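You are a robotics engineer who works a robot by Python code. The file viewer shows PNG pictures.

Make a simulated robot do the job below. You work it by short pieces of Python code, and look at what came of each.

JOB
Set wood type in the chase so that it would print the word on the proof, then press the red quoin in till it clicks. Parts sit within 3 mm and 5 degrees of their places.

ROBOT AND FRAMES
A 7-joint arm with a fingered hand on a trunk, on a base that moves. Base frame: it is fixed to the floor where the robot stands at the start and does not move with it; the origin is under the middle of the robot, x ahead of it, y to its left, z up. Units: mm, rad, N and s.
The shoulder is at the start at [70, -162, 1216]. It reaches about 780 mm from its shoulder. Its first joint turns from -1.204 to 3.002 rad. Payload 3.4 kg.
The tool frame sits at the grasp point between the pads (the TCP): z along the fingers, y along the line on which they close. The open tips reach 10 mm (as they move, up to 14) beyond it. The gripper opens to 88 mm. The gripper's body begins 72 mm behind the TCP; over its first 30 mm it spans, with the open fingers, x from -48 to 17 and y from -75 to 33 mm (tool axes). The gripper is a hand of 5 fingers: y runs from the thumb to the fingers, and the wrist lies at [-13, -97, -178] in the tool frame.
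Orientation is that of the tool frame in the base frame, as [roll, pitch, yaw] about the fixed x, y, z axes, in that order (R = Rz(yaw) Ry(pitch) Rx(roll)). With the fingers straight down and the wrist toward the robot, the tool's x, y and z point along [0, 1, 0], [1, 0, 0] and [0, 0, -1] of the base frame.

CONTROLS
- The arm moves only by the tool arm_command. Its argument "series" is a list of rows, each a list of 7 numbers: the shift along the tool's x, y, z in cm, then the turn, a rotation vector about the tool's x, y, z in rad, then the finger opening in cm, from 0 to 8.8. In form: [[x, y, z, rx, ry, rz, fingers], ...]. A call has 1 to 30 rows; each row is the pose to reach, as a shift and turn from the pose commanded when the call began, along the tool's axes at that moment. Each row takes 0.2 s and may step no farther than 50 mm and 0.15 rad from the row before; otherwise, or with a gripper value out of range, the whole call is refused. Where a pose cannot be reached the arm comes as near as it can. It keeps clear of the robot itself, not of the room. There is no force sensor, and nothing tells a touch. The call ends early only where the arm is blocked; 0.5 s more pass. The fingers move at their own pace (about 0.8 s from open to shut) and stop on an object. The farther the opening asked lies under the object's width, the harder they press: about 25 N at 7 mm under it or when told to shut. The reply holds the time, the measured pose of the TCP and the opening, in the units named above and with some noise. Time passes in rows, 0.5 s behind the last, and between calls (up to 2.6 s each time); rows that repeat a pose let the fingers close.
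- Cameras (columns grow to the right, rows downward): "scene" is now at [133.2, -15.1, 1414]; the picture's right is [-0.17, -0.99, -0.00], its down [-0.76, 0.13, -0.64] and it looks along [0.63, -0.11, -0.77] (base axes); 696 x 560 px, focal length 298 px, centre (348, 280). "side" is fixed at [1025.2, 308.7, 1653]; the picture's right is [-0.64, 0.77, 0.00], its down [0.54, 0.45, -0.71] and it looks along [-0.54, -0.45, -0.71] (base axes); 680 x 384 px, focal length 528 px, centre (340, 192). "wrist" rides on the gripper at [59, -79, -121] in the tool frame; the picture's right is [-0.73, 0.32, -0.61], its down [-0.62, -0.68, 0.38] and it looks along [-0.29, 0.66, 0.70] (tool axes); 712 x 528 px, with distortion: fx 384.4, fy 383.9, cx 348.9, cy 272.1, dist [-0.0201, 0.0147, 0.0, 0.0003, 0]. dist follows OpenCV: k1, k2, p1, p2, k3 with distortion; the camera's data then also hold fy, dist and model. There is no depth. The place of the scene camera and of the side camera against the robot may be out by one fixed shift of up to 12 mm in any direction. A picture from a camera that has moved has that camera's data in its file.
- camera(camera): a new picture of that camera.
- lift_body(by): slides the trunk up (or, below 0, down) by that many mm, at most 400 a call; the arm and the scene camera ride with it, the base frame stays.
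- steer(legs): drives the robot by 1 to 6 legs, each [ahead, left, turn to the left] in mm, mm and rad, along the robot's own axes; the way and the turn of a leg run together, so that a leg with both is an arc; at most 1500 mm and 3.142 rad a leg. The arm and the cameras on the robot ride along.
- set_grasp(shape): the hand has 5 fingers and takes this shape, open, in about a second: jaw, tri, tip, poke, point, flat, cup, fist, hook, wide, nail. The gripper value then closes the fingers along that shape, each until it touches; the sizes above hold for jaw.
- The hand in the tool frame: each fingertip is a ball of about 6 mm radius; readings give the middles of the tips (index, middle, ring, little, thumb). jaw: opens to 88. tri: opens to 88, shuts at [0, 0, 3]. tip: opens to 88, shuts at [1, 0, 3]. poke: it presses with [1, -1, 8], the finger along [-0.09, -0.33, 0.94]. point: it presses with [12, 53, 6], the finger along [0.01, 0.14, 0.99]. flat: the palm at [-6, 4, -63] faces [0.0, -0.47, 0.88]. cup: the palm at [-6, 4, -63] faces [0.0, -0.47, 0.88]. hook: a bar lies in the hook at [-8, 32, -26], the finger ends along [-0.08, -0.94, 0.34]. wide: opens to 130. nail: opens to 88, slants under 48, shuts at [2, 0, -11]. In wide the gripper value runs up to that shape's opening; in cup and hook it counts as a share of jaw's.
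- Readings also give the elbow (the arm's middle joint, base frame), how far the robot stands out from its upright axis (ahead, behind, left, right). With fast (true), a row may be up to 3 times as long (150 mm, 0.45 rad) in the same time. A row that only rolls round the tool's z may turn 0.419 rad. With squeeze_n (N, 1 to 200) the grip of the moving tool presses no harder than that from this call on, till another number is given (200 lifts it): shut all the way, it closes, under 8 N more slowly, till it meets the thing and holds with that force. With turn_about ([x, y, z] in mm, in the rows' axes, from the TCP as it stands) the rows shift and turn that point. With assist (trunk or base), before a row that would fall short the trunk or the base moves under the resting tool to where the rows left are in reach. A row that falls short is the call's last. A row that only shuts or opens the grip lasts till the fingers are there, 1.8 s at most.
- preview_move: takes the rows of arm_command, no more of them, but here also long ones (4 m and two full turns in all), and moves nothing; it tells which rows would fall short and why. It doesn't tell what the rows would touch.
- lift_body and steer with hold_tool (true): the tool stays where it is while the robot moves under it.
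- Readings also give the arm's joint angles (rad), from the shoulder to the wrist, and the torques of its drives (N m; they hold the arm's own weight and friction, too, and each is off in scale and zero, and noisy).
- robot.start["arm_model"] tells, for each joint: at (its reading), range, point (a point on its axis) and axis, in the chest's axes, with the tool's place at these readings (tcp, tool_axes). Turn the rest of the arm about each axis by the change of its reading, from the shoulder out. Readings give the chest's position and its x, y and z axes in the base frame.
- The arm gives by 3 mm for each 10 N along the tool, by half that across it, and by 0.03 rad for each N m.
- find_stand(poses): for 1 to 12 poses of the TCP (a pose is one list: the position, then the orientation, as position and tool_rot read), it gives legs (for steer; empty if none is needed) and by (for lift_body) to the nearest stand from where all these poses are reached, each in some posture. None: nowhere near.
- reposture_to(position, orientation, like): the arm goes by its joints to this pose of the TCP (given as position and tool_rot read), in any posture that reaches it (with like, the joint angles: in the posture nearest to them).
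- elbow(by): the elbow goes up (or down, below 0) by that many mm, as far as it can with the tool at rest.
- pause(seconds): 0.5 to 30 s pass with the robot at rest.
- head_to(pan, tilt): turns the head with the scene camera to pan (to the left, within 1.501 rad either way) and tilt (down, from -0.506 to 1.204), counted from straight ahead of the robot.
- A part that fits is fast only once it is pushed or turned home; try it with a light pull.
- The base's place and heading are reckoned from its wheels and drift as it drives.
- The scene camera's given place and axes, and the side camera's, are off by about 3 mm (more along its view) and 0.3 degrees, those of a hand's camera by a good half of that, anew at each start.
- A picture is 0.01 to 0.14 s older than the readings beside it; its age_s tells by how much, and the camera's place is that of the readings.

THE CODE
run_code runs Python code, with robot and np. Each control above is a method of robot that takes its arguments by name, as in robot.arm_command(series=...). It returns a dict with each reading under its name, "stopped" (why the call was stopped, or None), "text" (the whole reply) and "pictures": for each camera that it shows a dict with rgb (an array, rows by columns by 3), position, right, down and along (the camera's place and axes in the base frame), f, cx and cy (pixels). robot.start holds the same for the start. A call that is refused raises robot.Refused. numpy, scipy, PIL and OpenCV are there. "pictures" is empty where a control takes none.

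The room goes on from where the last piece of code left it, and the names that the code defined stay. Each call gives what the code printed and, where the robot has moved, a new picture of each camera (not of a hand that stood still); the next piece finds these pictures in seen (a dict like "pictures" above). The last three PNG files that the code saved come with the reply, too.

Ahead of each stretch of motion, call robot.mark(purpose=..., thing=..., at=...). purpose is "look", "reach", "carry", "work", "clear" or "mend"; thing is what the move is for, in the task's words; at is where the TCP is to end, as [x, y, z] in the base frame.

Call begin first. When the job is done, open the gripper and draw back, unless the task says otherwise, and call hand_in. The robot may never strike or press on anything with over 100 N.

Request:
begin()

```text
The code runs in /workdir/runs/start0.
clock: 0.0
position: [239.2, 135.1, 1222.2]
tool_rot: [-3.141, -0.002, 1.57]
width: 87.6
shape: jaw
fingertips: [[5.2, 49.0, 2.1], [-9.1, 49.9, 2.7], [-24.0, 50.3, 0.4], [-35.3, 47.9, -15.9], [-0.4, -50.2, 0.9]]
joint angles: [2.663, -0.058, -1.491, 2.056, -1.15, 1.41, -1.044]
joint torques: [4.84, 5.01, 2.52, -3.71, -0.46, 0.28, -0.03]
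elbow: [209.7, -114.3, 1490.7]
trunk travel left (down, up): [-702.0, 238.0]
robot x, y, heading: [0.2, -2.4, -0.0]
stands out: [302.0, 261.0, 261.0, 261.0]
chest position: [0.3, -0.3, 1216.2]
chest axes: [[1.0, 0.0, -0.0001], [0.0, 1.0, 0.0004], [0.0001, -0.0004, 1.0]]
head pan, tilt: [-0.173, 0.878]
at 0 s; pictures: scene, wrist, side
```

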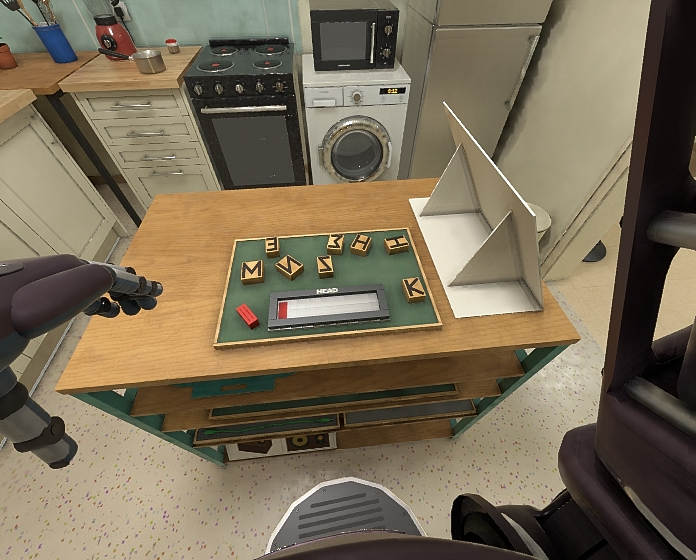

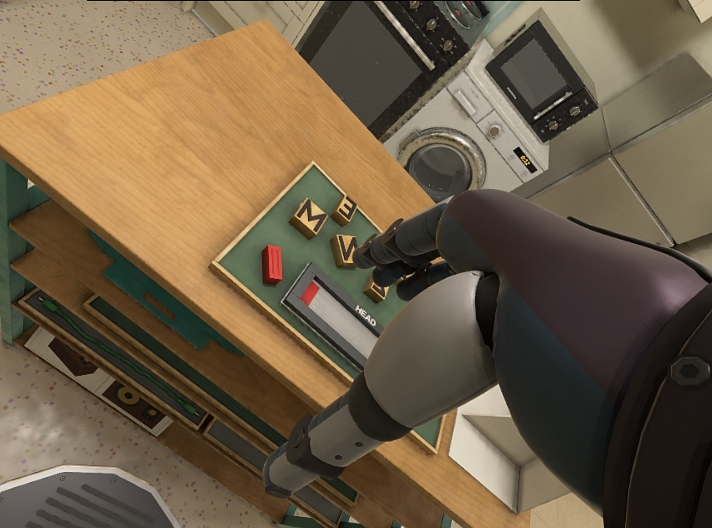

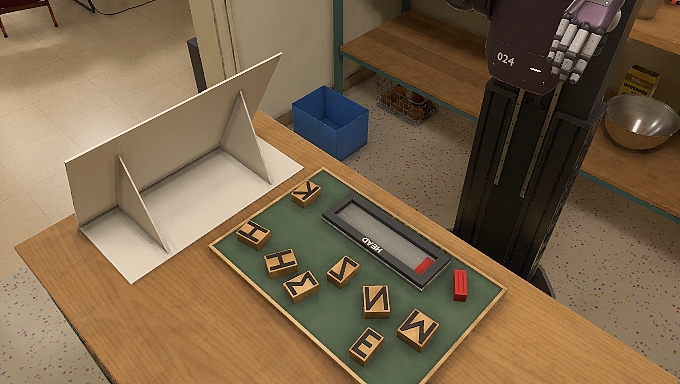

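```python
import numpy as np, cv2
from PIL import Image
print(robot.start.keys())
for k,v in robot.start.items():
    if k not in ('pictures','text'): print(k,v)
P=robot.start['pictures']
for k,p in P.items():
    print(k,{a:b for a,b in p.items() if a!='rgb'})
def crop(p,box,s,name):
    im=Image.fromarray(p['rgb']).crop(box); im=im.resize((im.width*s,im.height*s),Image.LANCZOS); im.save(name)
crop(P['scene'],(200,210,460,360),5,'a.png')
crop(P['side'],(190,150,520,384),4,'b.png')
crop(P['scene'],(380,80,600,360),4,'c.png')
```

```text
dict_keys(['stopped', 'text', 'clock', 'position', 'tool_rot', 'width', 'shape', 'fingertips', 'joint angles', 'joint torques', 'elbow', 'trunk travel left (down, up)', 'robot x, y, heading', 'stands out', 'chest position', 'chest axes', 'head pan, tilt', 'pictures', 'arm_model'])
stopped None
clock 0.0
position [239.2, 135.1, 1222.2]
tool_rot [-3.141, -0.002, 1.57]
width 87.6
shape jaw
fingertips [[5.2, 49.0, 2.1], [-9.1, 49.9, 2.7], [-24.0, 50.3, 0.4], [-35.3, 47.9, -15.9], [-0.4, -50.2, 0.9]]
joint angles [2.663, -0.058, -1.491, 2.056, -1.15, 1.41, -1.044]
joint torques [4.84, 5.01, 2.52, -3.71, -0.46, 0.28, -0.03]
elbow [209.7, -114.3, 1490.7]
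trunk travel left (down, up) [-702.0, 238.0]
robot x, y, heading [0.2, -2.4, -0.0]
stands out [302.0, 261.0, 261.0, 261.0]
chest position [0.3, -0.3, 1216.2]
chest axes [[1.0, 0.0, -0.0001], [0.0, 1.0, 0.0004], [0.0001, -0.0004, 1.0]]
head pan, tilt [-0.173, 0.878]
arm_model {'at': [2.6632, -0.0576, -1.49121, 2.05547, -1.15035, 1.40988, -1.04371], 'range': [[-1.15192, 2.96706], [-0.40143, 2.56563], [-2.56563, 2.56563], [0.03491, 2.51327], [-2.86234, 2.86234], [-1.41372, 1.41372], [-3.00197, 3.00197]], 'point': [[69.9, -94.6, 0.0], [69.9, -161.1, 0.1], [112.5, -155.8, 82.2], [209.2, -114.9, 273.5], [194.4, -28.9, 260.0], [141.2, 122.7, 184.4], [174.3, 122.7, 140.5]], 'axis': [[0.0, -1.0, 0.0004], [0.8878, -0.0002, -0.4603], [0.4596, 0.0579, 0.8863], [-0.8828, -0.0791, 0.463], [-0.2999, 0.8536, -0.426], [-0.6904, -0.5023, -0.5207], [0.6019, 0.0005, -0.7986]], 'slides': [False, False, False, False, False, False, False], 'tcp': [238.1, 135.4, 6.6], 'tool_axes': [[0.0003, 1.0, 0.0009], [1.0, -0.0003, 0.0001], [0.0001, 0.0009, -1.0]]}
scene {'position': array([ 133.2,  -15.1, 1414. ]), 'right': array([-1.713e-01, -9.852e-01, -4.000e-04]), 'down': array([-0.7585,  0.1321, -0.6381]), 'along': array([ 0.6287, -0.109 , -0.7699]), 'f': 298.5, 'cx': 348.0, 'cy': 280.0, 'age_s': 0.046}
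wrist {'position': array([ 159. ,  192.9, 1344.9]), 'right': array([ 0.3221, -0.7275,  0.6059]), 'down': array([-0.6811, -0.6225, -0.3855]), 'along': array([ 0.6576, -0.2884, -0.696 ]), 'f': 384.4, 'cx': 348.9, 'cy': 272.1, 'fy': 383.9, 'dist': array([-0.0201,  0.0147,  0.    ,  0.0003,  0.    ]), 'model': 'radial', 'age_s': 0.039}
side {'position': array([1025.2,  308.7, 1653. ]), 'right': array([-0.6419,  0.7668,  0.    ]), 'down': array([ 0.5416,  0.4534, -0.7079]), 'along': array([-0.5428, -0.4544, -0.7063]), 'f': 527.5, 'cx': 340.0, 'cy': 192.0, 'age_s': 0.091}
at 0 s; pictures: a.png, b.png, c.png
```

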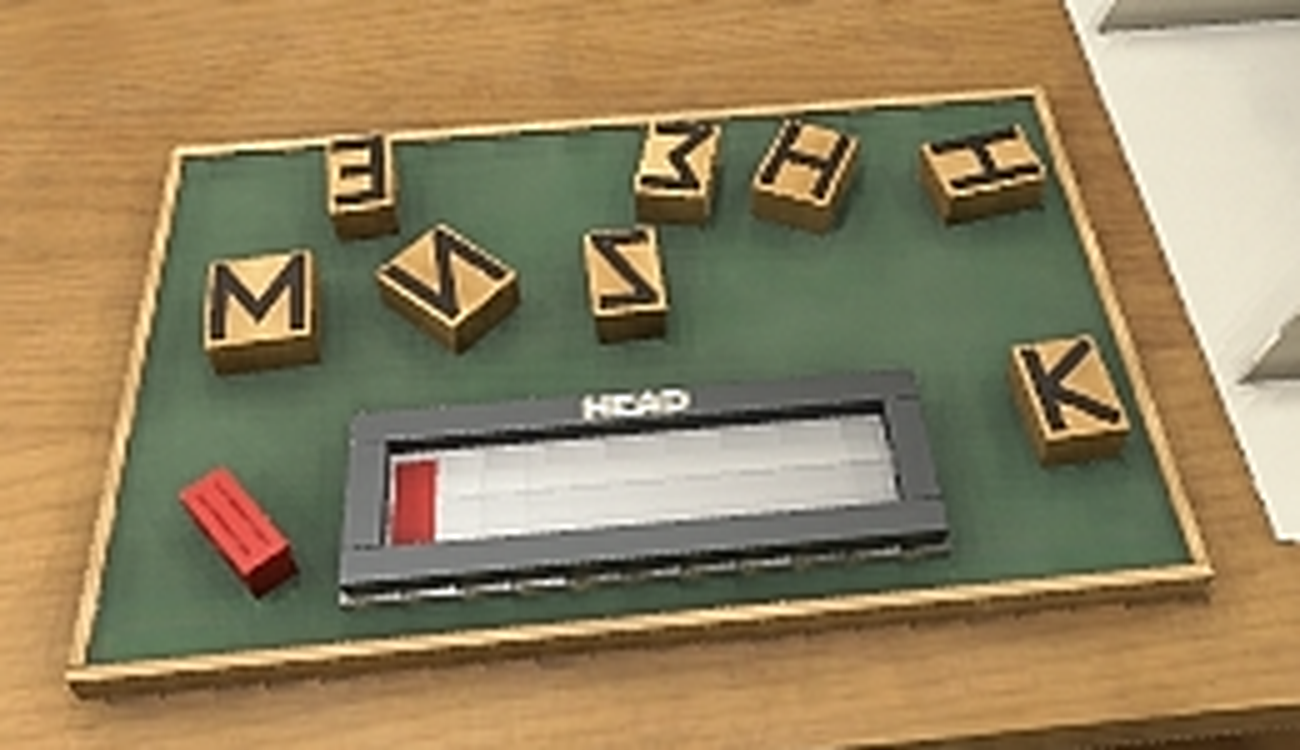

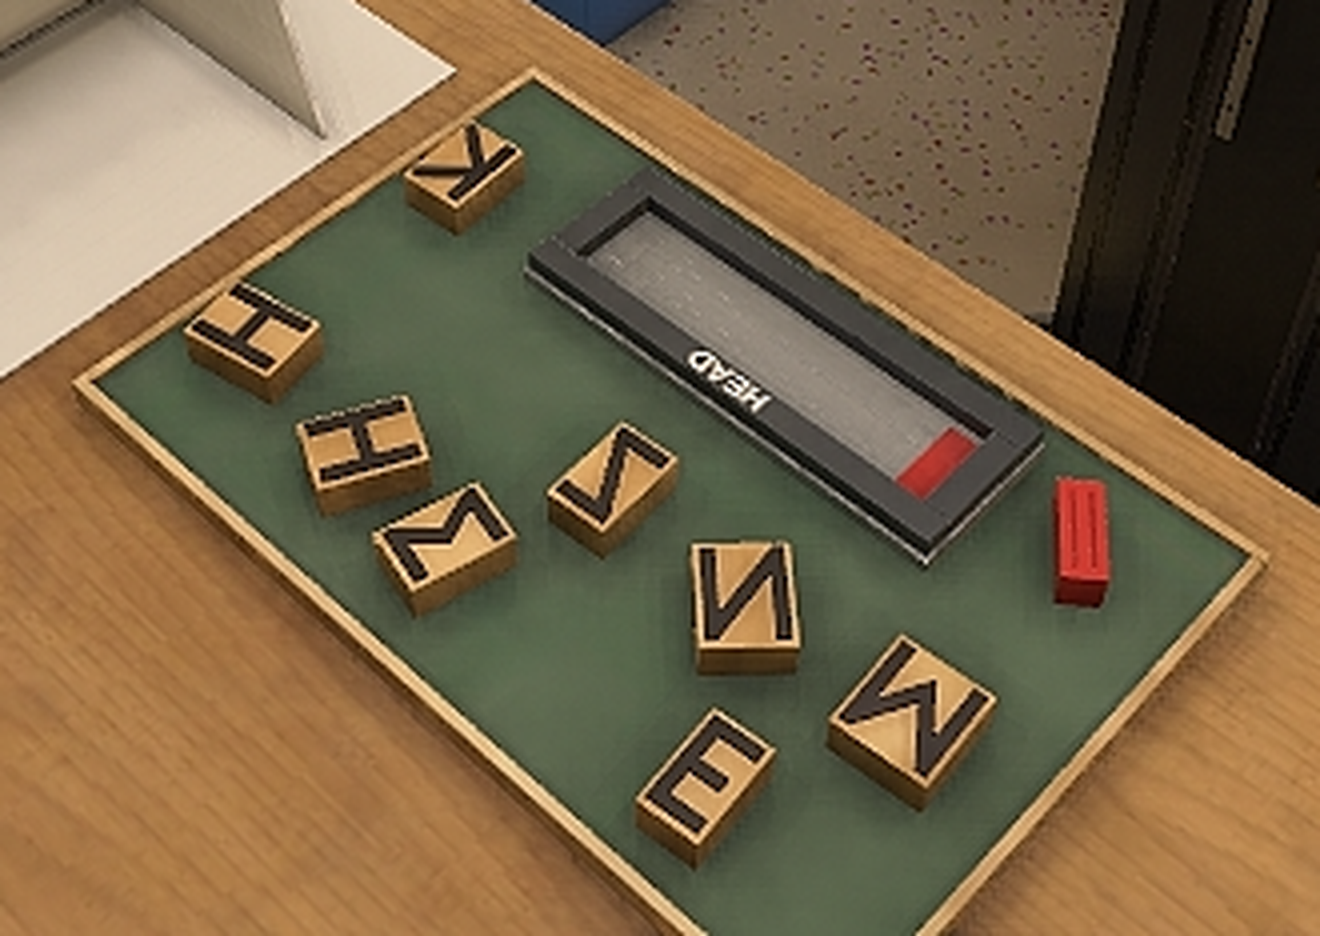

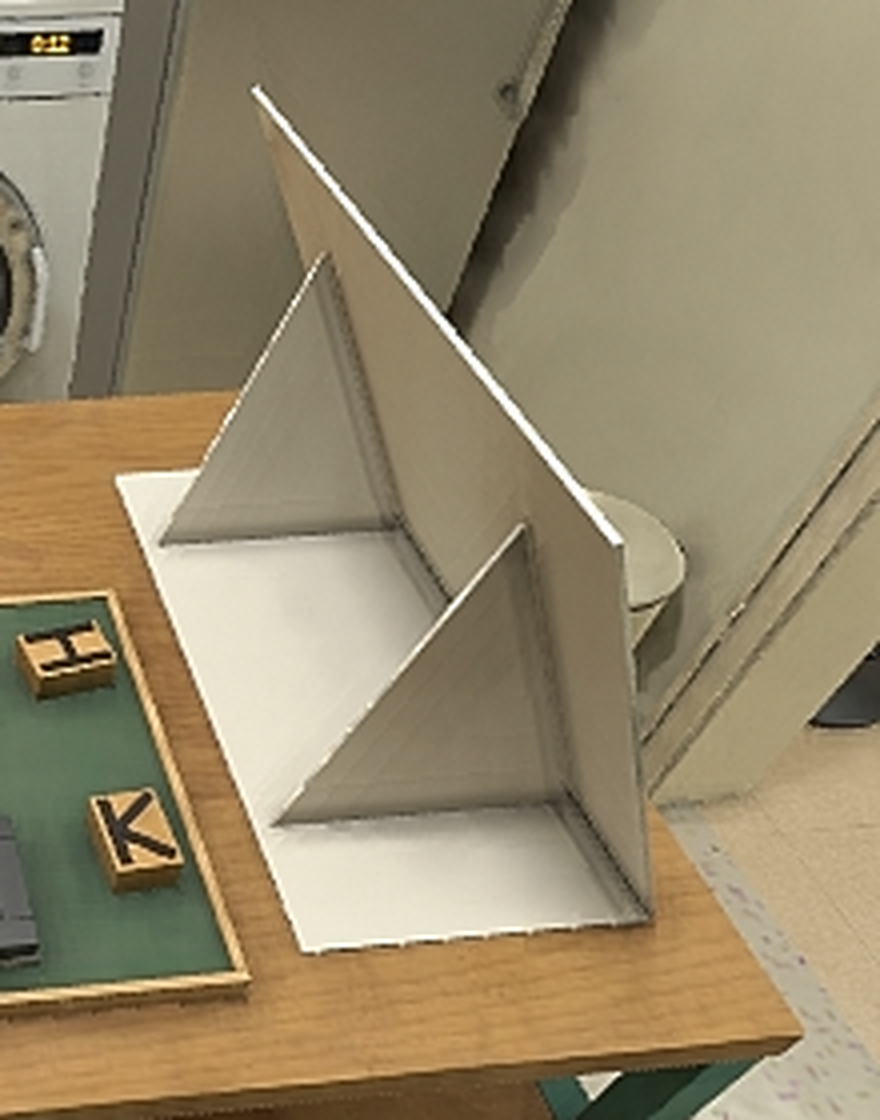

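```python
from scipy.spatial.transform import Rotation as Rot
from scipy.optimize import least_squares
np.set_printoptions(precision=3,suppress=True,linewidth=160)
def ray(p,u,v):
    if 'dist' in p:
        K=np.array([[p['f'],0,p['cx']],[0,p['fy'],p['cy']],[0,0,1]])
        x,y=cv2.undistortPoints(np.array([[[u,v]]],float),K,np.array(p['dist'],float))[0,0]
    else:
        x=(u-p['cx'])/p['f'];y=(v-p['cy'])/p['f']
    d=x*np.array(p['right'])+y*np.array(p['down'])+np.array(p['along'])
    return np.array(p['position'],float),d/np.linalg.norm(d)
def onz(p,u,v,z):
    o,d=ray(p,u,v); return o+d*(z-o[2])/d[2]
def proj(p,X):
    X=np.atleast_2d(np.array(X,float))-np.array(p['position'])
    x=X@np.array(p['right']);y=X@np.array(p['down']);z=X@np.array(p['along'])
    x=x/z;y=y/z
    if 'dist' in p:
        k1,k2,p1,p2,k3=p['dist'];r2=x*x+y*y;s=1+k1*r2+k2*r2**2+k3*r2**3
        x,y=x*s+2*p1*x*y+p2*(r2+2*x*x),y*s+p1*(r2+2*y*y)+2*p2*x*y
    return np.stack([p['f']*x+p['cx'],p.get('fy',p['f'])*y+p['cy']],1)
def tri(obs):
    A=np.zeros((3,3));b=np.zeros(3);rs=[]
    for p,u,v in obs:
        o,d=ray(p,u,v);M=np.eye(3)-np.outer(d,d);A+=M;b+=M@o;rs.append((o,M))
    X=np.linalg.solve(A,b)
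    return X,[float(np.linalg.norm(M@(X-o))) for o,M in rs]
S,D=P['scene'],P['side']
a=lambda x,y:(200+x/5,210+y/5)
b=lambda x,y:(190+x/4,150+y/4)
c=lambda x,y:(380+x/4,80+y/4)
pts={'tray near right':(a(1212,570),b(532,68)),'tray far right':(a(1042,88),b(73,385)),'tray near left':(a(68,677),b(1268,555)),
'chase far right':(a(912,372),b(527,257)),'chase far left':(a(352,413),b(928,550)),'chase near left':(a(340,585),b(1043,432)),
'M c':(a(260,298),b(915,705)),'K c':(a(1068,385),b(465,160)),'E c':(a(360,172),b(706,770)),'quoin':(a(235,515),b(1082,528)),
'stand top far':(c(255,88),(65,162)),'stand top near':(c(620,545),(282,53)),'stand base far left':(c(117,477),(131,283)),'stand base near left':(c(303,952),(304,168)),
'table far right':((446,177),(14,246))}
for k,(s,d) in pts.items(): print(k,*tri([(S,*s),(D,*d)]))
```

```text
tray near right [ 409.688 -254.37   897.222] [0.5648764038566725, 0.5648764038567752]
tray far right [ 706.896 -275.998  894.301] [0.884810505294691, 0.8848105052946754]
tray near left [440.205 192.125 896.4  ] [0.35275641645527867, 0.35275641645523625]
chase far right [ 521.445 -158.501  907.939] [0.1637778039696747, 0.16377780396971886]
chase far left [539.654  82.324 908.673] [0.6205412900022101, 0.6205412900022752]
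chase near left [454.923  87.077 909.542] [0.26606903342812765, 0.2660690334280757]
M c [607.928 121.173 914.165] [0.4032581371331125, 0.4032581371331103]
K c [ 497.348 -220.202  915.678] [0.3970141353131524, 0.3970141353130324]
E c [683.028  75.683 914.01 ] [0.10276474304837899, 0.1027647430484558]
quoin [491.825 127.709 913.801] [0.6032715323013843, 0.6032715323014413]
stand top far [ 842.717 -363.372 1144.512] [0.17035862826897166, 0.1703586282687941]
stand top near [ 423.498 -335.45  1144.574] [0.19867934200092124, 0.19867934200115986]
stand base far left [ 843.807 -323.714  882.548] [0.0014038914989130847, 0.0014038914988330027]
stand base near left [ 426.673 -294.354  882.581] [0.26837949642824754, 0.2683794964282926]
table far right [ 937.743 -493.365  906.831] [28.558799996342554, 28.558799996342906]
at 0 s; pictures: none, as the robot has not moved
```

```python
def ortho(p,z,x0,x1,y0,y1,s):
    # image: up = +x, left = +y
    xs=np.arange(x1,x0,-1/s);ys=np.arange(y1,y0,-1/s)
    Y,X=np.meshgrid(ys,xs)
    W=np.stack([X.ravel(),Y.ravel(),np.full(X.size,z)],1)
    uv=proj(p,W); bad=((W-np.array(p['position']))@np.array(p['along']))<10
    uv[bad]=-10
    uv=uv-PIXOFF
    return cv2.remap(np.ascontiguousarray(p['rgb']),uv[:,0].reshape(X.shape).astype('f4'),uv[:,1].reshape(X.shape).astype('f4'),cv2.INTER_CUBIC)
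PIXOFF=0.5
for n,uv in {'tbl near right':(580,340),'tbl near left':(56,390),'tbl far left':(157,195),'stand near right':c(655,917)}.items(): print(n,onz(S,*uv,880))
for n,uv in {'door frame':(548,281),'door frame2':(566,277),'leg r':(452,437),'leg l':(226,467),'base front':(345,478)}.items(): print(n,onz(S,*uv,0))
for n,uv in {'blue':(340,160),'blue2':(368,140),'shelf leg':(345,88),'wall':(280,125),'basket':(418,127)}.items(): print(n,onz(D,*uv,0))
f1=ortho(S,0,-1500,2000,-2000,1500,0.2);f2=ortho(D,0,-1500,2000,-2000,1500,0.2)
Image.fromarray(np.hstack([f1,f2])).save('a.png')
t1=ortho(S,914,400,760,-300,220,2.5);t2=ortho(D,914,400,760,-300,220,2.5)
Image.fromarray(t1).save('b.png');Image.fromarray(t2).save('c.png')
```

```text
tbl near right [ 337.119 -519.2    880.   ]
tbl near left [407.869 465.095 880.   ]
tbl far left [999.945 424.295 880.   ]
stand near right [ 416.678 -491.024  880.   ]
door frame [ 1069.485 -1422.421     0.   ]
door frame2 [ 1079.631 -1551.395     0.   ]
leg r [ 350.705 -504.619    0.   ]
leg l [403.475 440.019   0.   ]
base front [284.057 -28.698   0.   ]
blue [-409.26  -892.146    0.   ]
blue2 [-611.558 -881.723    0.   ]
shelf leg [ -887.187 -1256.184     0.   ]
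wall [ -419.138 -1298.229     0.   ]
basket [-855.783 -751.034    0.   ]
at 0 s; pictures: a.png, b.png, c.png
```

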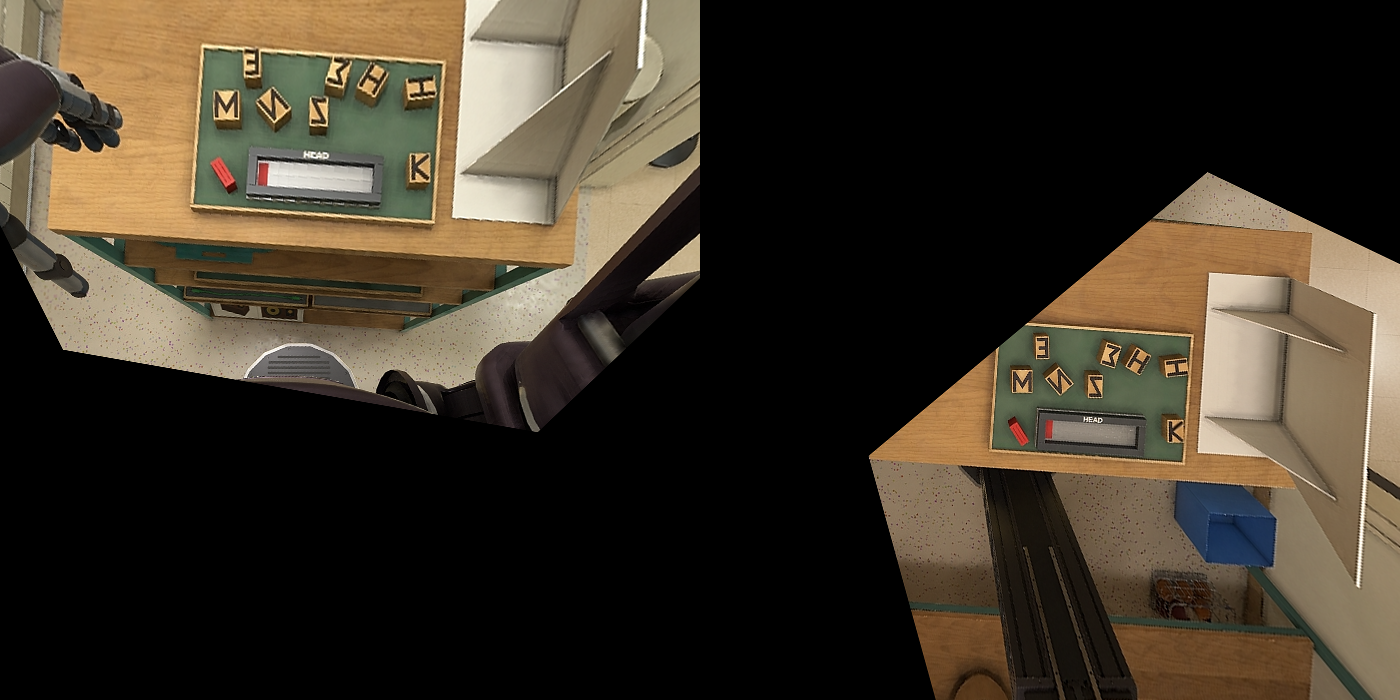

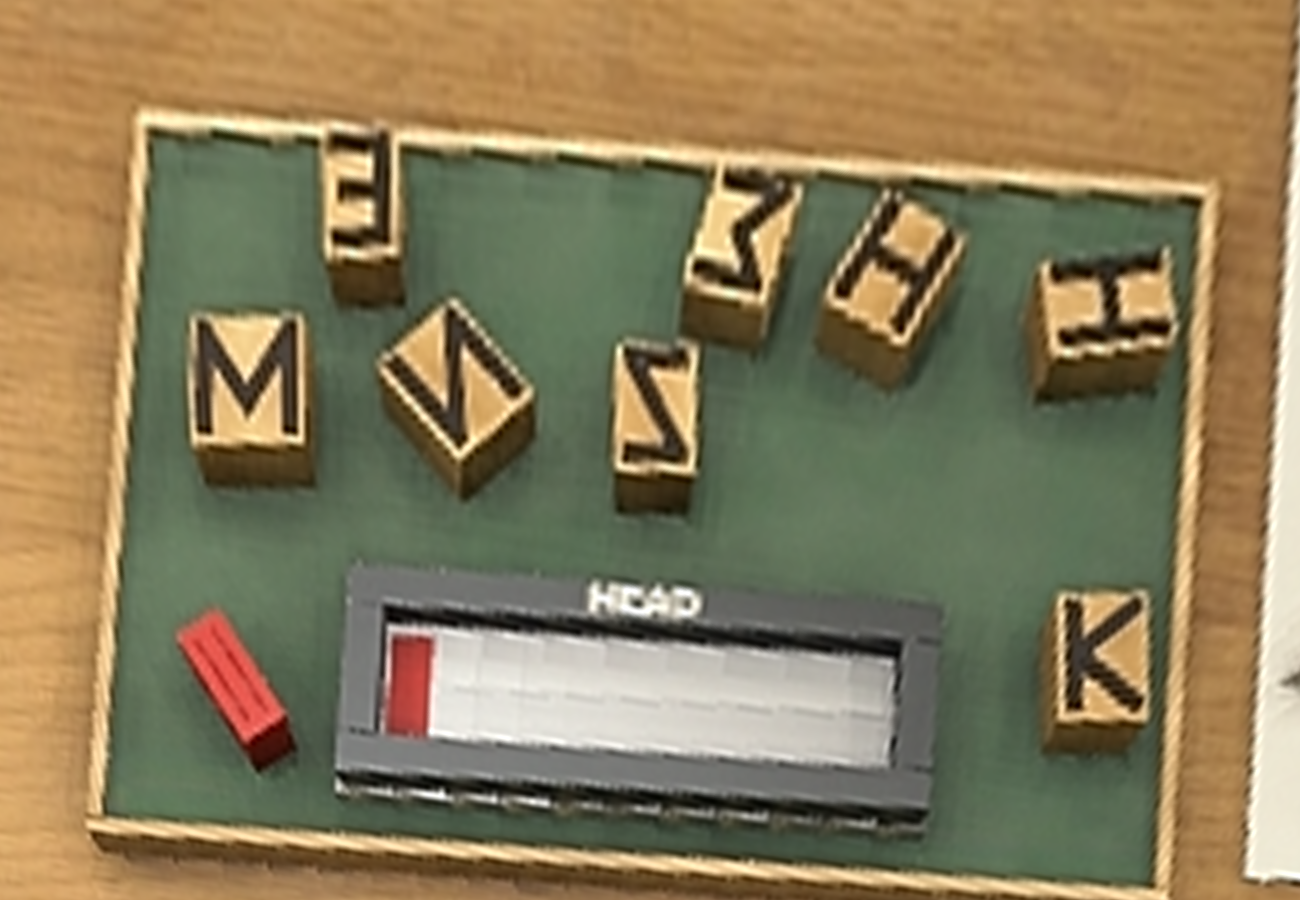

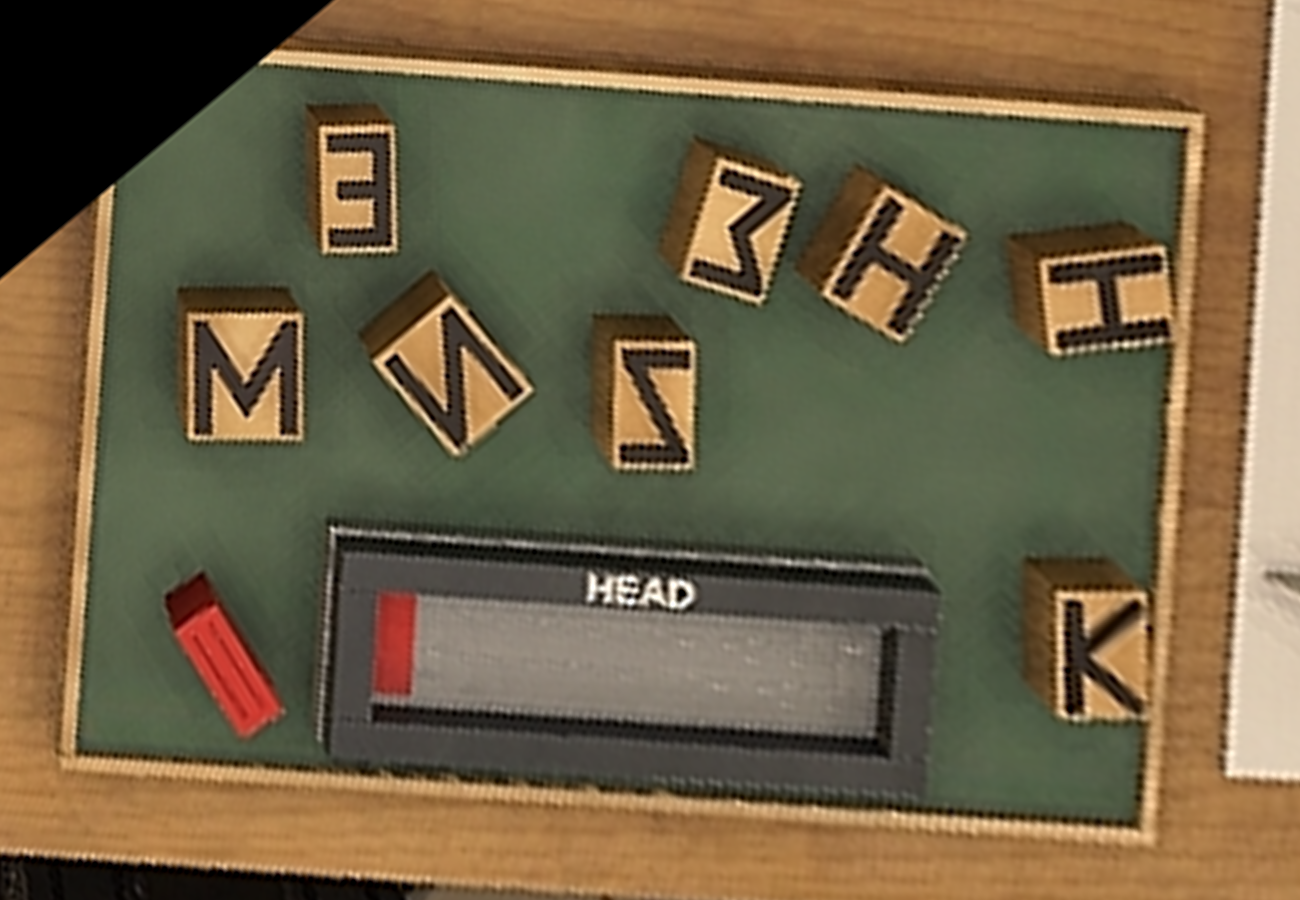

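```python
AM=robot.start['arm_model']
q0=np.array(AM['at']);QR=np.array(AM['range']);PT=np.array(AM['point']);AX=np.array(AM['axis']);AX/=np.linalg.norm(AX,axis=1)[:,None]
T0=np.array(AM['tcp']);R0=np.array(AM['tool_axes']).T
def rod(a,t):
    K=np.array([[0,-a[2],a[1]],[a[2],0,-a[0]],[-a[1],a[0],0]]);return np.eye(3)+np.sin(t)*K+(1-np.cos(t))*K@K
def fk(q):
    R=np.eye(3);t=np.zeros(3);pts=[]
    for i in range(7):
        pts.append(R@PT[i]+t)
        Ri=rod(AX[i],q[i]-q0[i]); t=R@(PT[i]-Ri@PT[i])+t; R=R@Ri
    return R@T0+t,R@R0,np.array(pts)
def RY(yaw): return Rot.from_euler('xyz',[np.pi,0,yaw]).as_matrix()
def ik(p,R,qi,w=0.0,m=0.03):
    def f(q):
        t,Rq,_=fk(q);return np.r_[t-p,200*Rot.from_matrix(Rq@R.T).as_rotvec(),w*(q-qi)]
    r=least_squares(f,np.clip(qi,QR[:,0]+m+1e-3,QR[:,1]-m-1e-3),bounds=(QR[:,0]+m,QR[:,1]-m),max_nfev=60)
    return r.x,np.linalg.norm(r.fun[:6])
print(fk(q0))
qn=np.array([1.0,0.6,-0.5,1.2,0,0,0])
for dz in (0,100,200):
  for name,p in {'K':(497,-220,912),'slot':(480,-80,920),'H2':(641,-222,912),'Sig':(668,-78,912),'quoin':(492,128,912)}.items():
    s=''
    for yaw in np.radians(np.arange(-90,271,30)):
        best=1e9
        for qi in (q0,qn,np.array([1,1,-1,1.2,1.5,0.5,-1.5]),np.array([1,1,0,1.2,-1.5,0.5,1.5])):
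            q,e=ik(np.array(p)-[0,0,1216+dz],RY(yaw),qi,0.2)
            best=min(best,e)
            if best<1:break
        s+=' %4d'%best
    print(dz,name.ljust(6),s)
```

```text
(array([238.1, 135.4,   6.6]), array([[ 0.   ,  1.   ,  0.   ],
       [ 1.   , -0.   ,  0.001],
       [ 0.001,  0.   , -1.   ]]), array([[  69.9,  -94.6,    0. ],
       [  69.9, -161.1,    0.1],
       [ 112.5, -155.8,   82.2],
       [ 209.2, -114.9,  273.5],
       [ 194.4,  -28.9,  260. ],
       [ 141.2,  122.7,  184.4],
       [ 174.3,  122.7,  140.5]]))
0 K         25    0    6    0    0    0    0    0    0    0    0   12   25
0 slot      12   17    7    0    0    0    0    0    0    0    0    0   12
0 H2        88   68   36    0    0    0    0    0    0   31   61   82   88
0 Sig      104   95   70   36    2    0    0    0    1   35   67   92  104
0 quoin     42   57   58   45   19    0    0    0    0    0    0   13   42
100 K         18    0    0    0    0    0    0    0    0    0    0   11   18
100 slot       9   12    2    0    0    0    0    0    0    0    0    0    9
100 H2        95   80   54   22    0    0    0    0   18   51   78   93   95
100 Sig      115  108   87   57   24    0    0    0   23   56   86  107  115
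100 quoin     50   62   62   48   22    0    0    0    0    0    0   28   50
200 K         33   19    0    0    0    0    0    0    0    0   20   32   33
200 slot      24   19    1    0    0    0    0    0    0    0    0   15   24
200 H2       122  109   86   57   28    7    6   25   54   83  107  121  122
200 Sig      142  136  117   90   61   36   26   36   60   89  116  135  142
200 quoin     78   84   79   62   34    2    0    0    0    2   33   60   78
at 0 s; pictures: none, as the robot has not moved
```

```python
def shot(cam,n=4):
    ps=[robot.camera(camera=cam)['pictures'][cam] for _ in range(n)]
    p=dict(ps[-1]); p['rgb']=np.clip(np.mean([q['rgb'].astype(float) for q in ps],0)+.5,0,255).astype('u1')
    for k in ('position','right','down','along'): p[k]=np.mean([np.array(q[k],float) for q in ps],0)
    return p
S0=shot('scene');D0=shot('side');W0=shot('wrist')
robot.mark(purpose='look',thing='the proof',at=[200,-385,1222])
r=robot.steer(legs=[[-35,-520,0]])
print(r['text'])
S1=shot('scene')
crop(S1,(200,80,480,340),4,'a.png')
```

```text
clock: 3.3
position: [197.9, -387.4, 1222.0]
tool_rot: [-3.14, 0.0, 1.567]
width: 87.6
shape: jaw
fingertips: [[5.2, 49.0, 2.1], [-9.1, 49.9, 2.7], [-24.0, 50.3, 0.4], [-35.3, 47.9, -15.9], [-0.4, -50.2, 0.9]]
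joint angles: [2.663, -0.058, -1.491, 2.056, -1.15, 1.408, -1.042]
joint torques: [4.62, 5.48, 2.68, -3.48, -0.44, 0.23, 0.03]
elbow: [167.1, -638.9, 1485.3]
trunk travel left (down, up): [-702.0, 238.0]
robot x, y, heading: [-40.4, -523.2, -0.005]
stands out: [302.0, 261.0, 261.0, 261.0]
chest position: [-39.6, -522.1, 1215.5]
chest axes: [[1.0, -0.0039, -0.0003], [0.0039, 1.0, -0.0008], [0.0003, 0.0008, 1.0]]
head pan, tilt: [-0.173, 0.878]
at 3 s; pictures: scene, wrist, side, a.png
```

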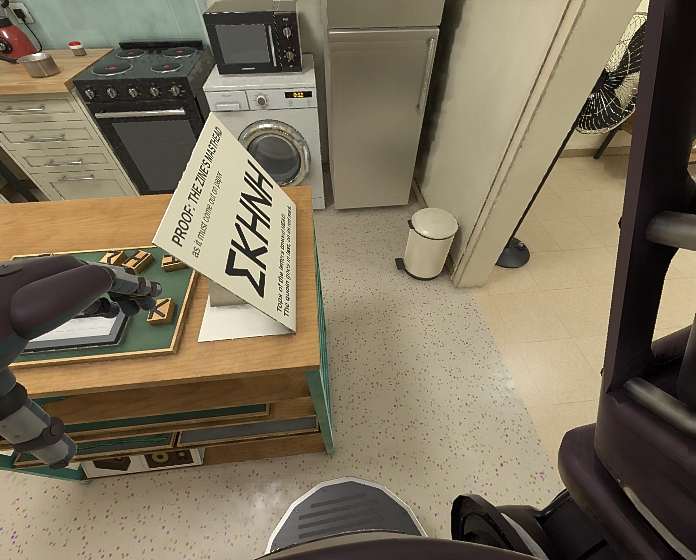

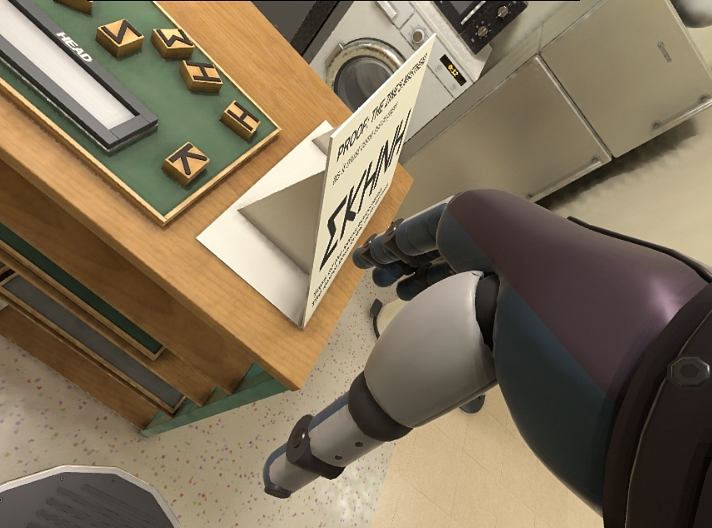

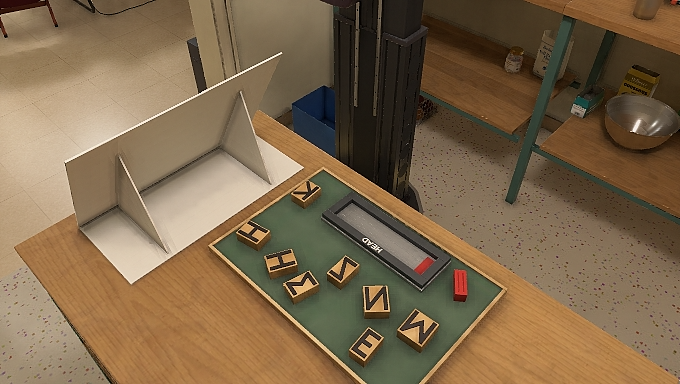

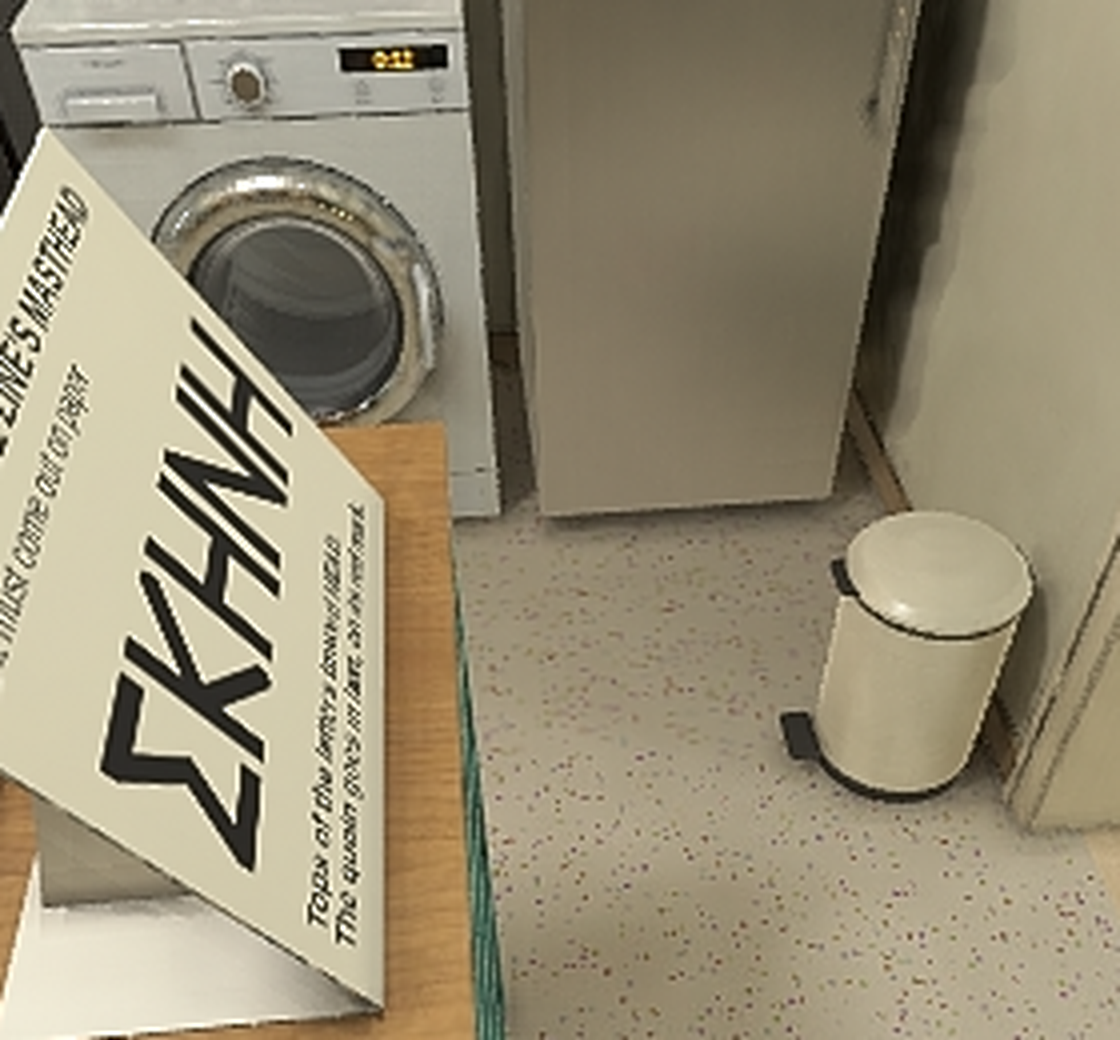

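```python
W1=shot('wrist')
src=np.float32([[153,243],[212,112],[296,205],[296,332]])-0.5
dst=np.float32([[0,0],[1260,0],[1260,900],[0,900]])
Image.fromarray(cv2.warpPerspective(S1['rgb'],cv2.getPerspectiveTransform(src,dst),(1260,900),flags=cv2.INTER_CUBIC)).save('a.png')
crop(W1,(0,0,300,240),4,'b.png')
```

```text
at 3 s; pictures: a.png, b.png
```

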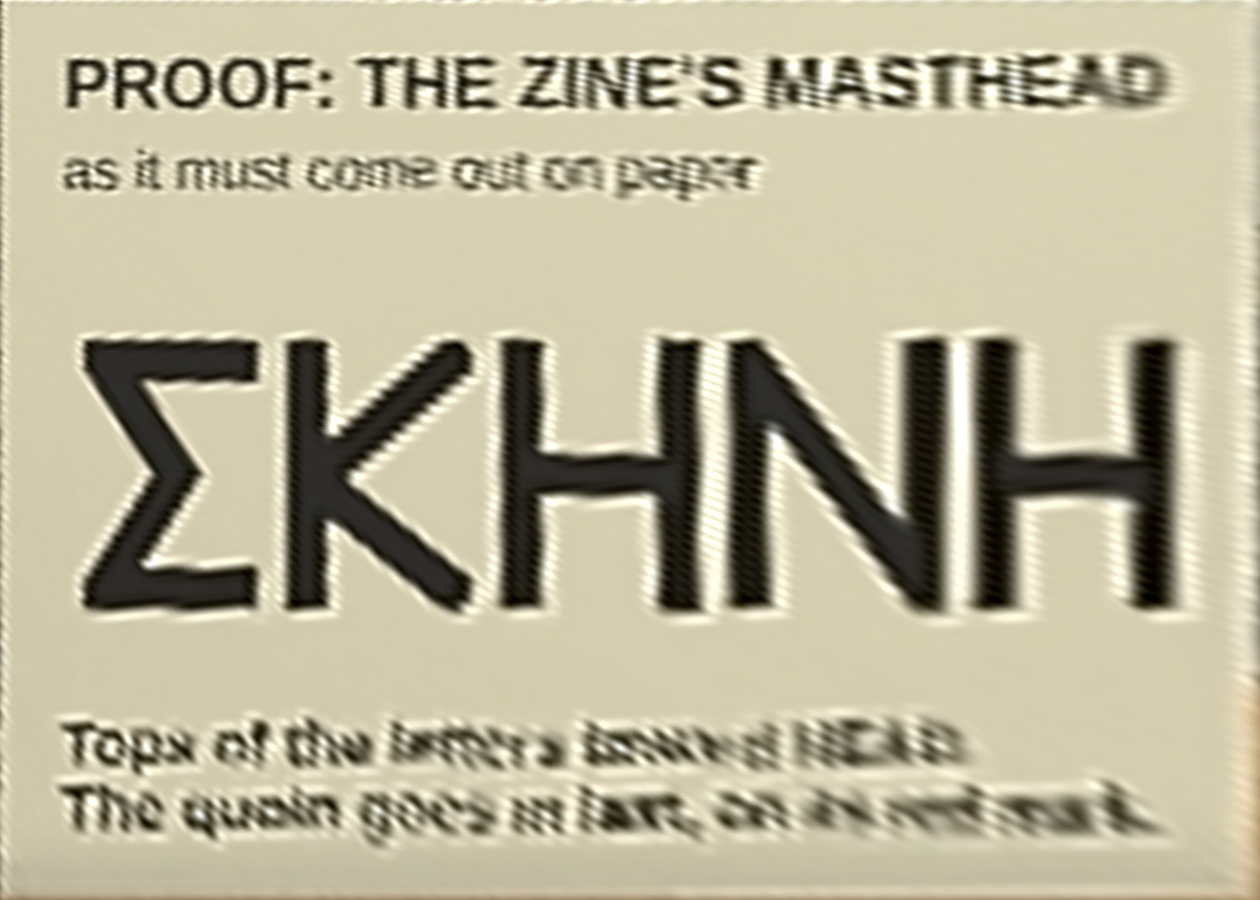

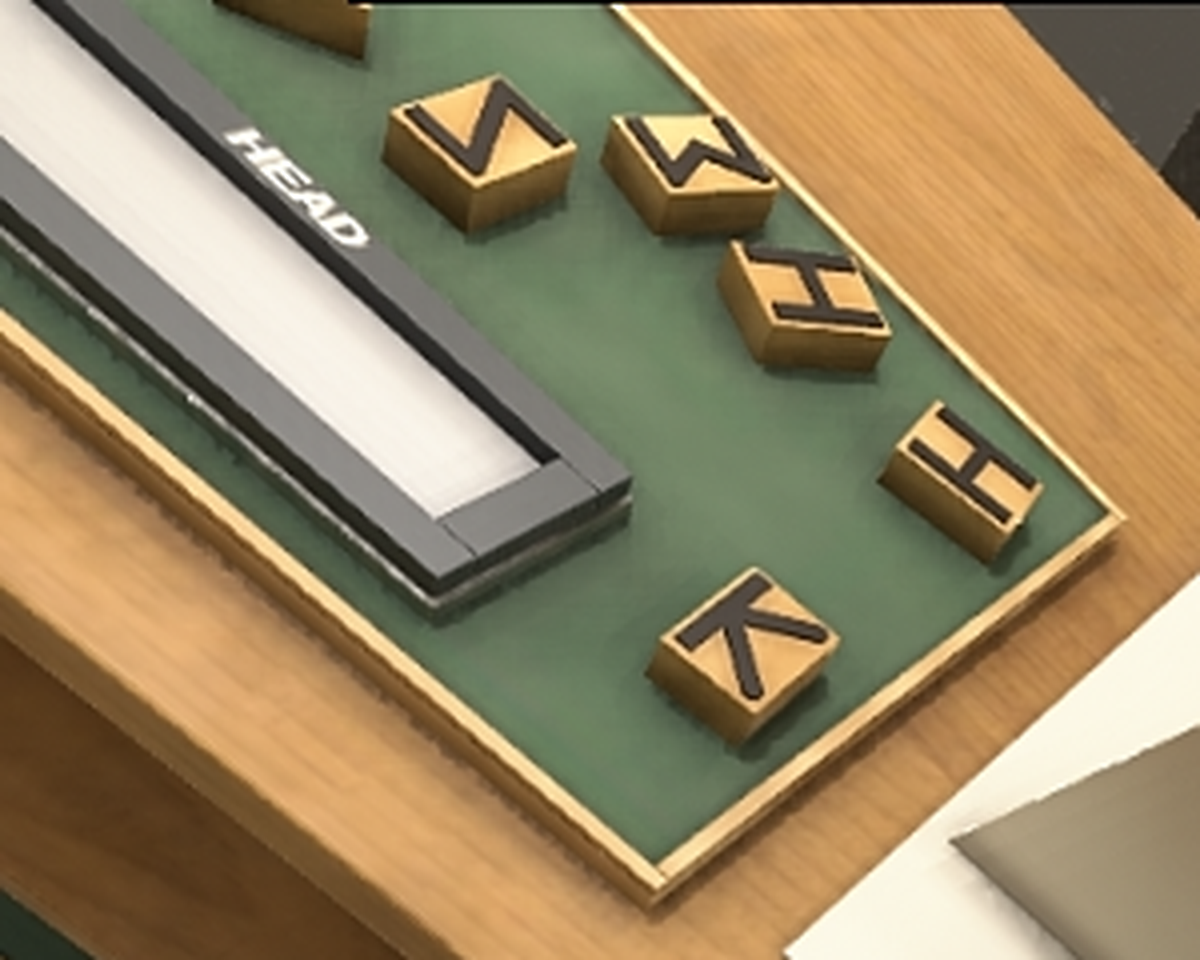

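```python
poses={'Sig':((668,-78,910),72),'s1':((477,-122,916),86),'K':((497,-220,908),-1),'Ks':((481,-68,912),176),'H1':((655,-137,910),58),'s3':((483,-40,916),86),
'N':((610,38,910),128),'s4':((486,0,916),86),'H2':((641,-222,910),6),'s5':((489,35,916),86),'Q':((492,128,910),120),'sq':((491,58,925),86)}
def ikbest(p,R,qi):
    mid=QR.mean(1);hw=(QR[:,1]-QR[:,0])/2
    def f(q):
        t,Rq,_=fk(q);return np.r_[t-p,200*Rot.from_matrix(Rq@R.T).as_rotvec(),1.0*((q-mid)/hw)**3]
    r=least_squares(f,np.clip(qi,QR[:,0]+.01,QR[:,1]-.01),bounds=(QR[:,0],QR[:,1]),max_nfev=60)
    return r.x,np.linalg.norm(r.fun[:6])
for bx,by,h,dz in [(45,0,-0.07,0),(45,40,-0.07,0),(45,-20,0.2,0),(45,0,0.0,60)]:
    print('base',bx,by,h,dz)
    Rb=rod([0,0,1],h);cb=np.array([bx,by,1216+dz]);q=q0
    for n,(p,y) in poses.items():
        q,e=ikbest(Rb.T@(np.array(p)-cb),Rb.T@RY(np.radians(y)),q)
        _,_,pts=fk(q)
        print('  ',n.ljust(4),'%.1f'%e,q.round(2),'elbow',(Rb@pts[3]+cb).round(0),'wrist',(Rb@pts[5]+cb).round(0))
```

```text
base 45 0 -0.07 0
   Sig  0.0 [ 1.55  0.23 -2.03  1.25 -2.16  1.02 -1.54] elbow [ 406. -232. 1197.] wrist [ 572.  -60. 1088.]
   s1   0.0 [ 1.65  0.67 -2.17  2.23 -2.58  1.23 -1.24] elbow [ 348. -356. 1219.] wrist [ 380. -128. 1094.]
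   K    0.0 [ 1.89  0.29 -2.57  1.77 -1.59  1.27 -0.27] elbow [ 390. -260. 1288.] wrist [ 486. -123. 1086.]
   Ks   25.5 [ 1.87  0.47 -2.57  1.84 -2.86 -0.19 -2.05] elbow [ 371. -311. 1276.] wrist [ 470. -172. 1075.]
   H1   0.0 [ 1.61  0.31 -2.13  1.33 -2.12  1.09 -1.33] elbow [ 400. -257. 1212.] wrist [ 566.  -96. 1088.]
   s3   0.0 [ 1.78  0.27 -2.3   2.13 -2.44  1.19 -0.94] elbow [ 399. -247. 1262.] wrist [ 385.  -46. 1094.]
   N    0.0 [ 1.48  0.24 -1.9   1.39 -2.02  0.66 -2.45] elbow [ 404. -236. 1180.] wrist [ 541.  -32. 1088.]
   s4   0.0 [ 1.8   0.11 -2.29  2.04 -2.35  1.17 -0.89] elbow [ 407. -201. 1268.] wrist [ 388.   -6. 1094.]
   H2   0.0 [ 1.64  0.16 -2.39  0.96 -1.58  1.33 -0.91] elbow [ 409. -219. 1218.] wrist [ 618. -127. 1088.]
   s5   0.0 [ 1.8   0.01 -2.27  1.95 -2.28  1.17 -0.89] elbow [ 410. -167. 1268.] wrist [ 391.   29. 1094.]
   Q    0.0 [ 1.53  0.04 -1.98  1.75 -2.4   1.01 -1.65] elbow [ 413. -173. 1192.] wrist [ 414.   69. 1088.]
   sq   0.0 [ 1.82 -0.06 -2.24  1.9  -2.21  1.16 -0.91] elbow [ 408. -147. 1273.] wrist [ 393.   52. 1103.]
base 45 40 -0.07 0
   Sig  0.0 [ 1.54  0.34 -2.    1.29 -2.2   1.   -1.59] elbow [ 397. -224. 1195.] wrist [ 572.  -60. 1088.]
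   s1   0.0 [ 1.52  0.87 -2.02  2.24 -2.6   1.22 -1.45] elbow [ 306. -360. 1193.] wrist [ 380. -128. 1094.]
   K    0.0 [ 1.89  0.42 -2.57  1.78 -1.68  1.29 -0.33] elbow [ 377. -257. 1284.] wrist [ 486. -123. 1086.]
   Ks   39.2 [ 1.84  0.6  -2.57  1.84 -2.86 -0.22 -2.17] elbow [ 351. -306. 1263.] wrist [ 462. -173. 1066.]
   H1   0.0 [ 1.59  0.42 -2.09  1.35 -2.17  1.08 -1.39] elbow [ 389. -248. 1208.] wrist [ 566.  -96. 1088.]
   s3   0.0 [ 1.73  0.45 -2.26  2.18 -2.51  1.21 -1.07] elbow [ 381. -261. 1244.] wrist [ 385.  -46. 1094.]
   N    0.0 [ 1.49  0.35 -1.91  1.45 -2.    0.63 -2.51] elbow [ 395. -228. 1183.] wrist [ 541.  -32. 1088.]
   s4   0.0 [ 1.78  0.27 -2.29  2.11 -2.43  1.19 -0.95] elbow [ 399. -209. 1260.] wrist [ 388.   -6. 1094.]
   H2   0.0 [ 1.64  0.26 -2.36  0.98 -1.64  1.31 -0.96] elbow [ 403. -206. 1216.] wrist [ 618. -127. 1088.]
   s5   0.0 [ 1.8   0.14 -2.29  2.04 -2.36  1.17 -0.91] elbow [ 407. -168. 1267.] wrist [ 391.   29. 1094.]
   Q    0.0 [ 1.52  0.17 -1.98  1.86 -2.45  1.01 -1.67] elbow [ 409. -173. 1190.] wrist [ 414.   69. 1088.]
   sq   0.0 [ 1.82  0.06 -2.27  2.   -2.29  1.16 -0.9 ] elbow [ 407. -145. 1276.] wrist [ 393.   52. 1103.]
base 45 -20 0.2 0
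   Sig  0.0 [ 1.6   0.57 -2.09  1.5  -2.24  1.09 -1.37] elbow [ 443. -253. 1211.] wrist [ 572.  -60. 1088.]
   s1   0.0 [ 1.61  0.98 -2.19  2.39 -2.65  1.36 -1.18] elbow [ 382. -365. 1207.] wrist [ 380. -128. 1094.]
   K    0.0 [ 1.91  0.67 -2.57  1.96 -1.71  1.39 -0.13] elbow [ 422. -292. 1276.] wrist [ 486. -123. 1086.]
   Ks   23.5 [ 1.92  0.84 -2.57  2.09 -1.96  0.19 -3.  ] elbow [ 399. -336. 1268.] wrist [ 459. -155. 1088.]
   H1   0.0 [ 1.67  0.65 -2.19  1.57 -2.19  1.16 -1.17] elbow [ 434. -278. 1224.] wrist [ 566.  -96. 1088.]
   s3   0.0 [ 1.84  0.48 -2.43  2.28 -2.48  1.27 -0.77] elbow [ 444. -232. 1270.] wrist [ 385.  -46. 1094.]
   N    0.0 [ 1.49  0.58 -1.89  1.62 -2.2   0.72 -2.22] elbow [ 441. -254. 1184.] wrist [ 541.  -32. 1088.]
   s4   0.0 [ 1.86  0.3  -2.43  2.19 -2.38  1.23 -0.7 ] elbow [ 448. -179. 1282.] wrist [ 388.   -6. 1094.]
   H2   0.0 [ 1.76  0.52 -2.47  1.29 -1.63  1.32 -0.71] elbow [ 444. -244. 1245.] wrist [ 618. -127. 1088.]
   s5   0.0 [ 1.86  0.19 -2.4   2.1  -2.29  1.2  -0.69] elbow [ 447. -142. 1285.] wrist [ 391.   29. 1094.]
   Q    0.0 [ 1.59  0.27 -2.07  1.91 -2.46  1.07 -1.44] elbow [ 456. -161. 1209.] wrist [ 414.   69. 1088.]
   sq   0.0 [ 1.89  0.12 -2.37  2.05 -2.21  1.18 -0.71] elbow [ 443. -122. 1293.] wrist [ 393.   52. 1103.]
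base 45 0 0.0 60
   Sig  0.0 [ 1.4   0.29 -2.    1.19 -2.3   0.98 -1.49] elbow [ 412. -226. 1213.] wrist [ 572.  -60. 1088.]
   s1   0.0 [ 1.35  0.78 -2.04  2.15 -2.77  1.26 -1.3 ] elbow [ 344. -360. 1211.] wrist [ 380. -128. 1094.]
   K    0.0 [ 1.71  0.38 -2.55  1.71 -1.73  1.27 -0.2 ] elbow [ 408. -262. 1295.] wrist [ 486. -123. 1086.]
   Ks   16.9 [ 1.71  0.53 -2.57  1.76 -2.86 -0.16 -2.15] elbow [ 390. -305. 1290.] wrist [ 474. -171. 1080.]
   H1   0.0 [ 1.45  0.38 -2.08  1.27 -2.27  1.07 -1.28] elbow [ 407. -253. 1227.] wrist [ 566.  -96. 1088.]
   s3   0.0 [ 1.58  0.35 -2.31  2.05 -2.61  1.24 -0.93] elbow [ 412. -248. 1259.] wrist [ 385.  -46. 1094.]
   N    0.0 [ 1.35  0.3  -1.91  1.34 -2.17  0.59 -2.39] elbow [ 409. -228. 1201.] wrist [ 541.  -32. 1088.]
   s4   0.0 [ 1.61  0.19 -2.34  1.98 -2.52  1.22 -0.85] elbow [ 423. -198. 1270.] wrist [ 388.   -6. 1094.]
   H2   0.0 [ 1.49  0.25 -2.31  0.9  -1.71  1.3  -0.87] elbow [ 417. -216. 1231.] wrist [ 618. -127. 1088.]
   s5   0.0 [ 1.62  0.07 -2.32  1.89 -2.44  1.21 -0.84] elbow [ 425. -162. 1271.] wrist [ 391.   29. 1094.]
   Q    0.0 [ 1.35  0.12 -1.98  1.69 -2.58  1.02 -1.64] elbow [ 415. -171. 1196.] wrist [ 414.   69. 1088.]
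   sq   0.0 [ 1.64  0.   -2.3   1.85 -2.37  1.2  -0.85] elbow [ 425. -140. 1279.] wrist [ 393.   52. 1103.]
at 3 s; pictures: none, as the robot has not moved
```

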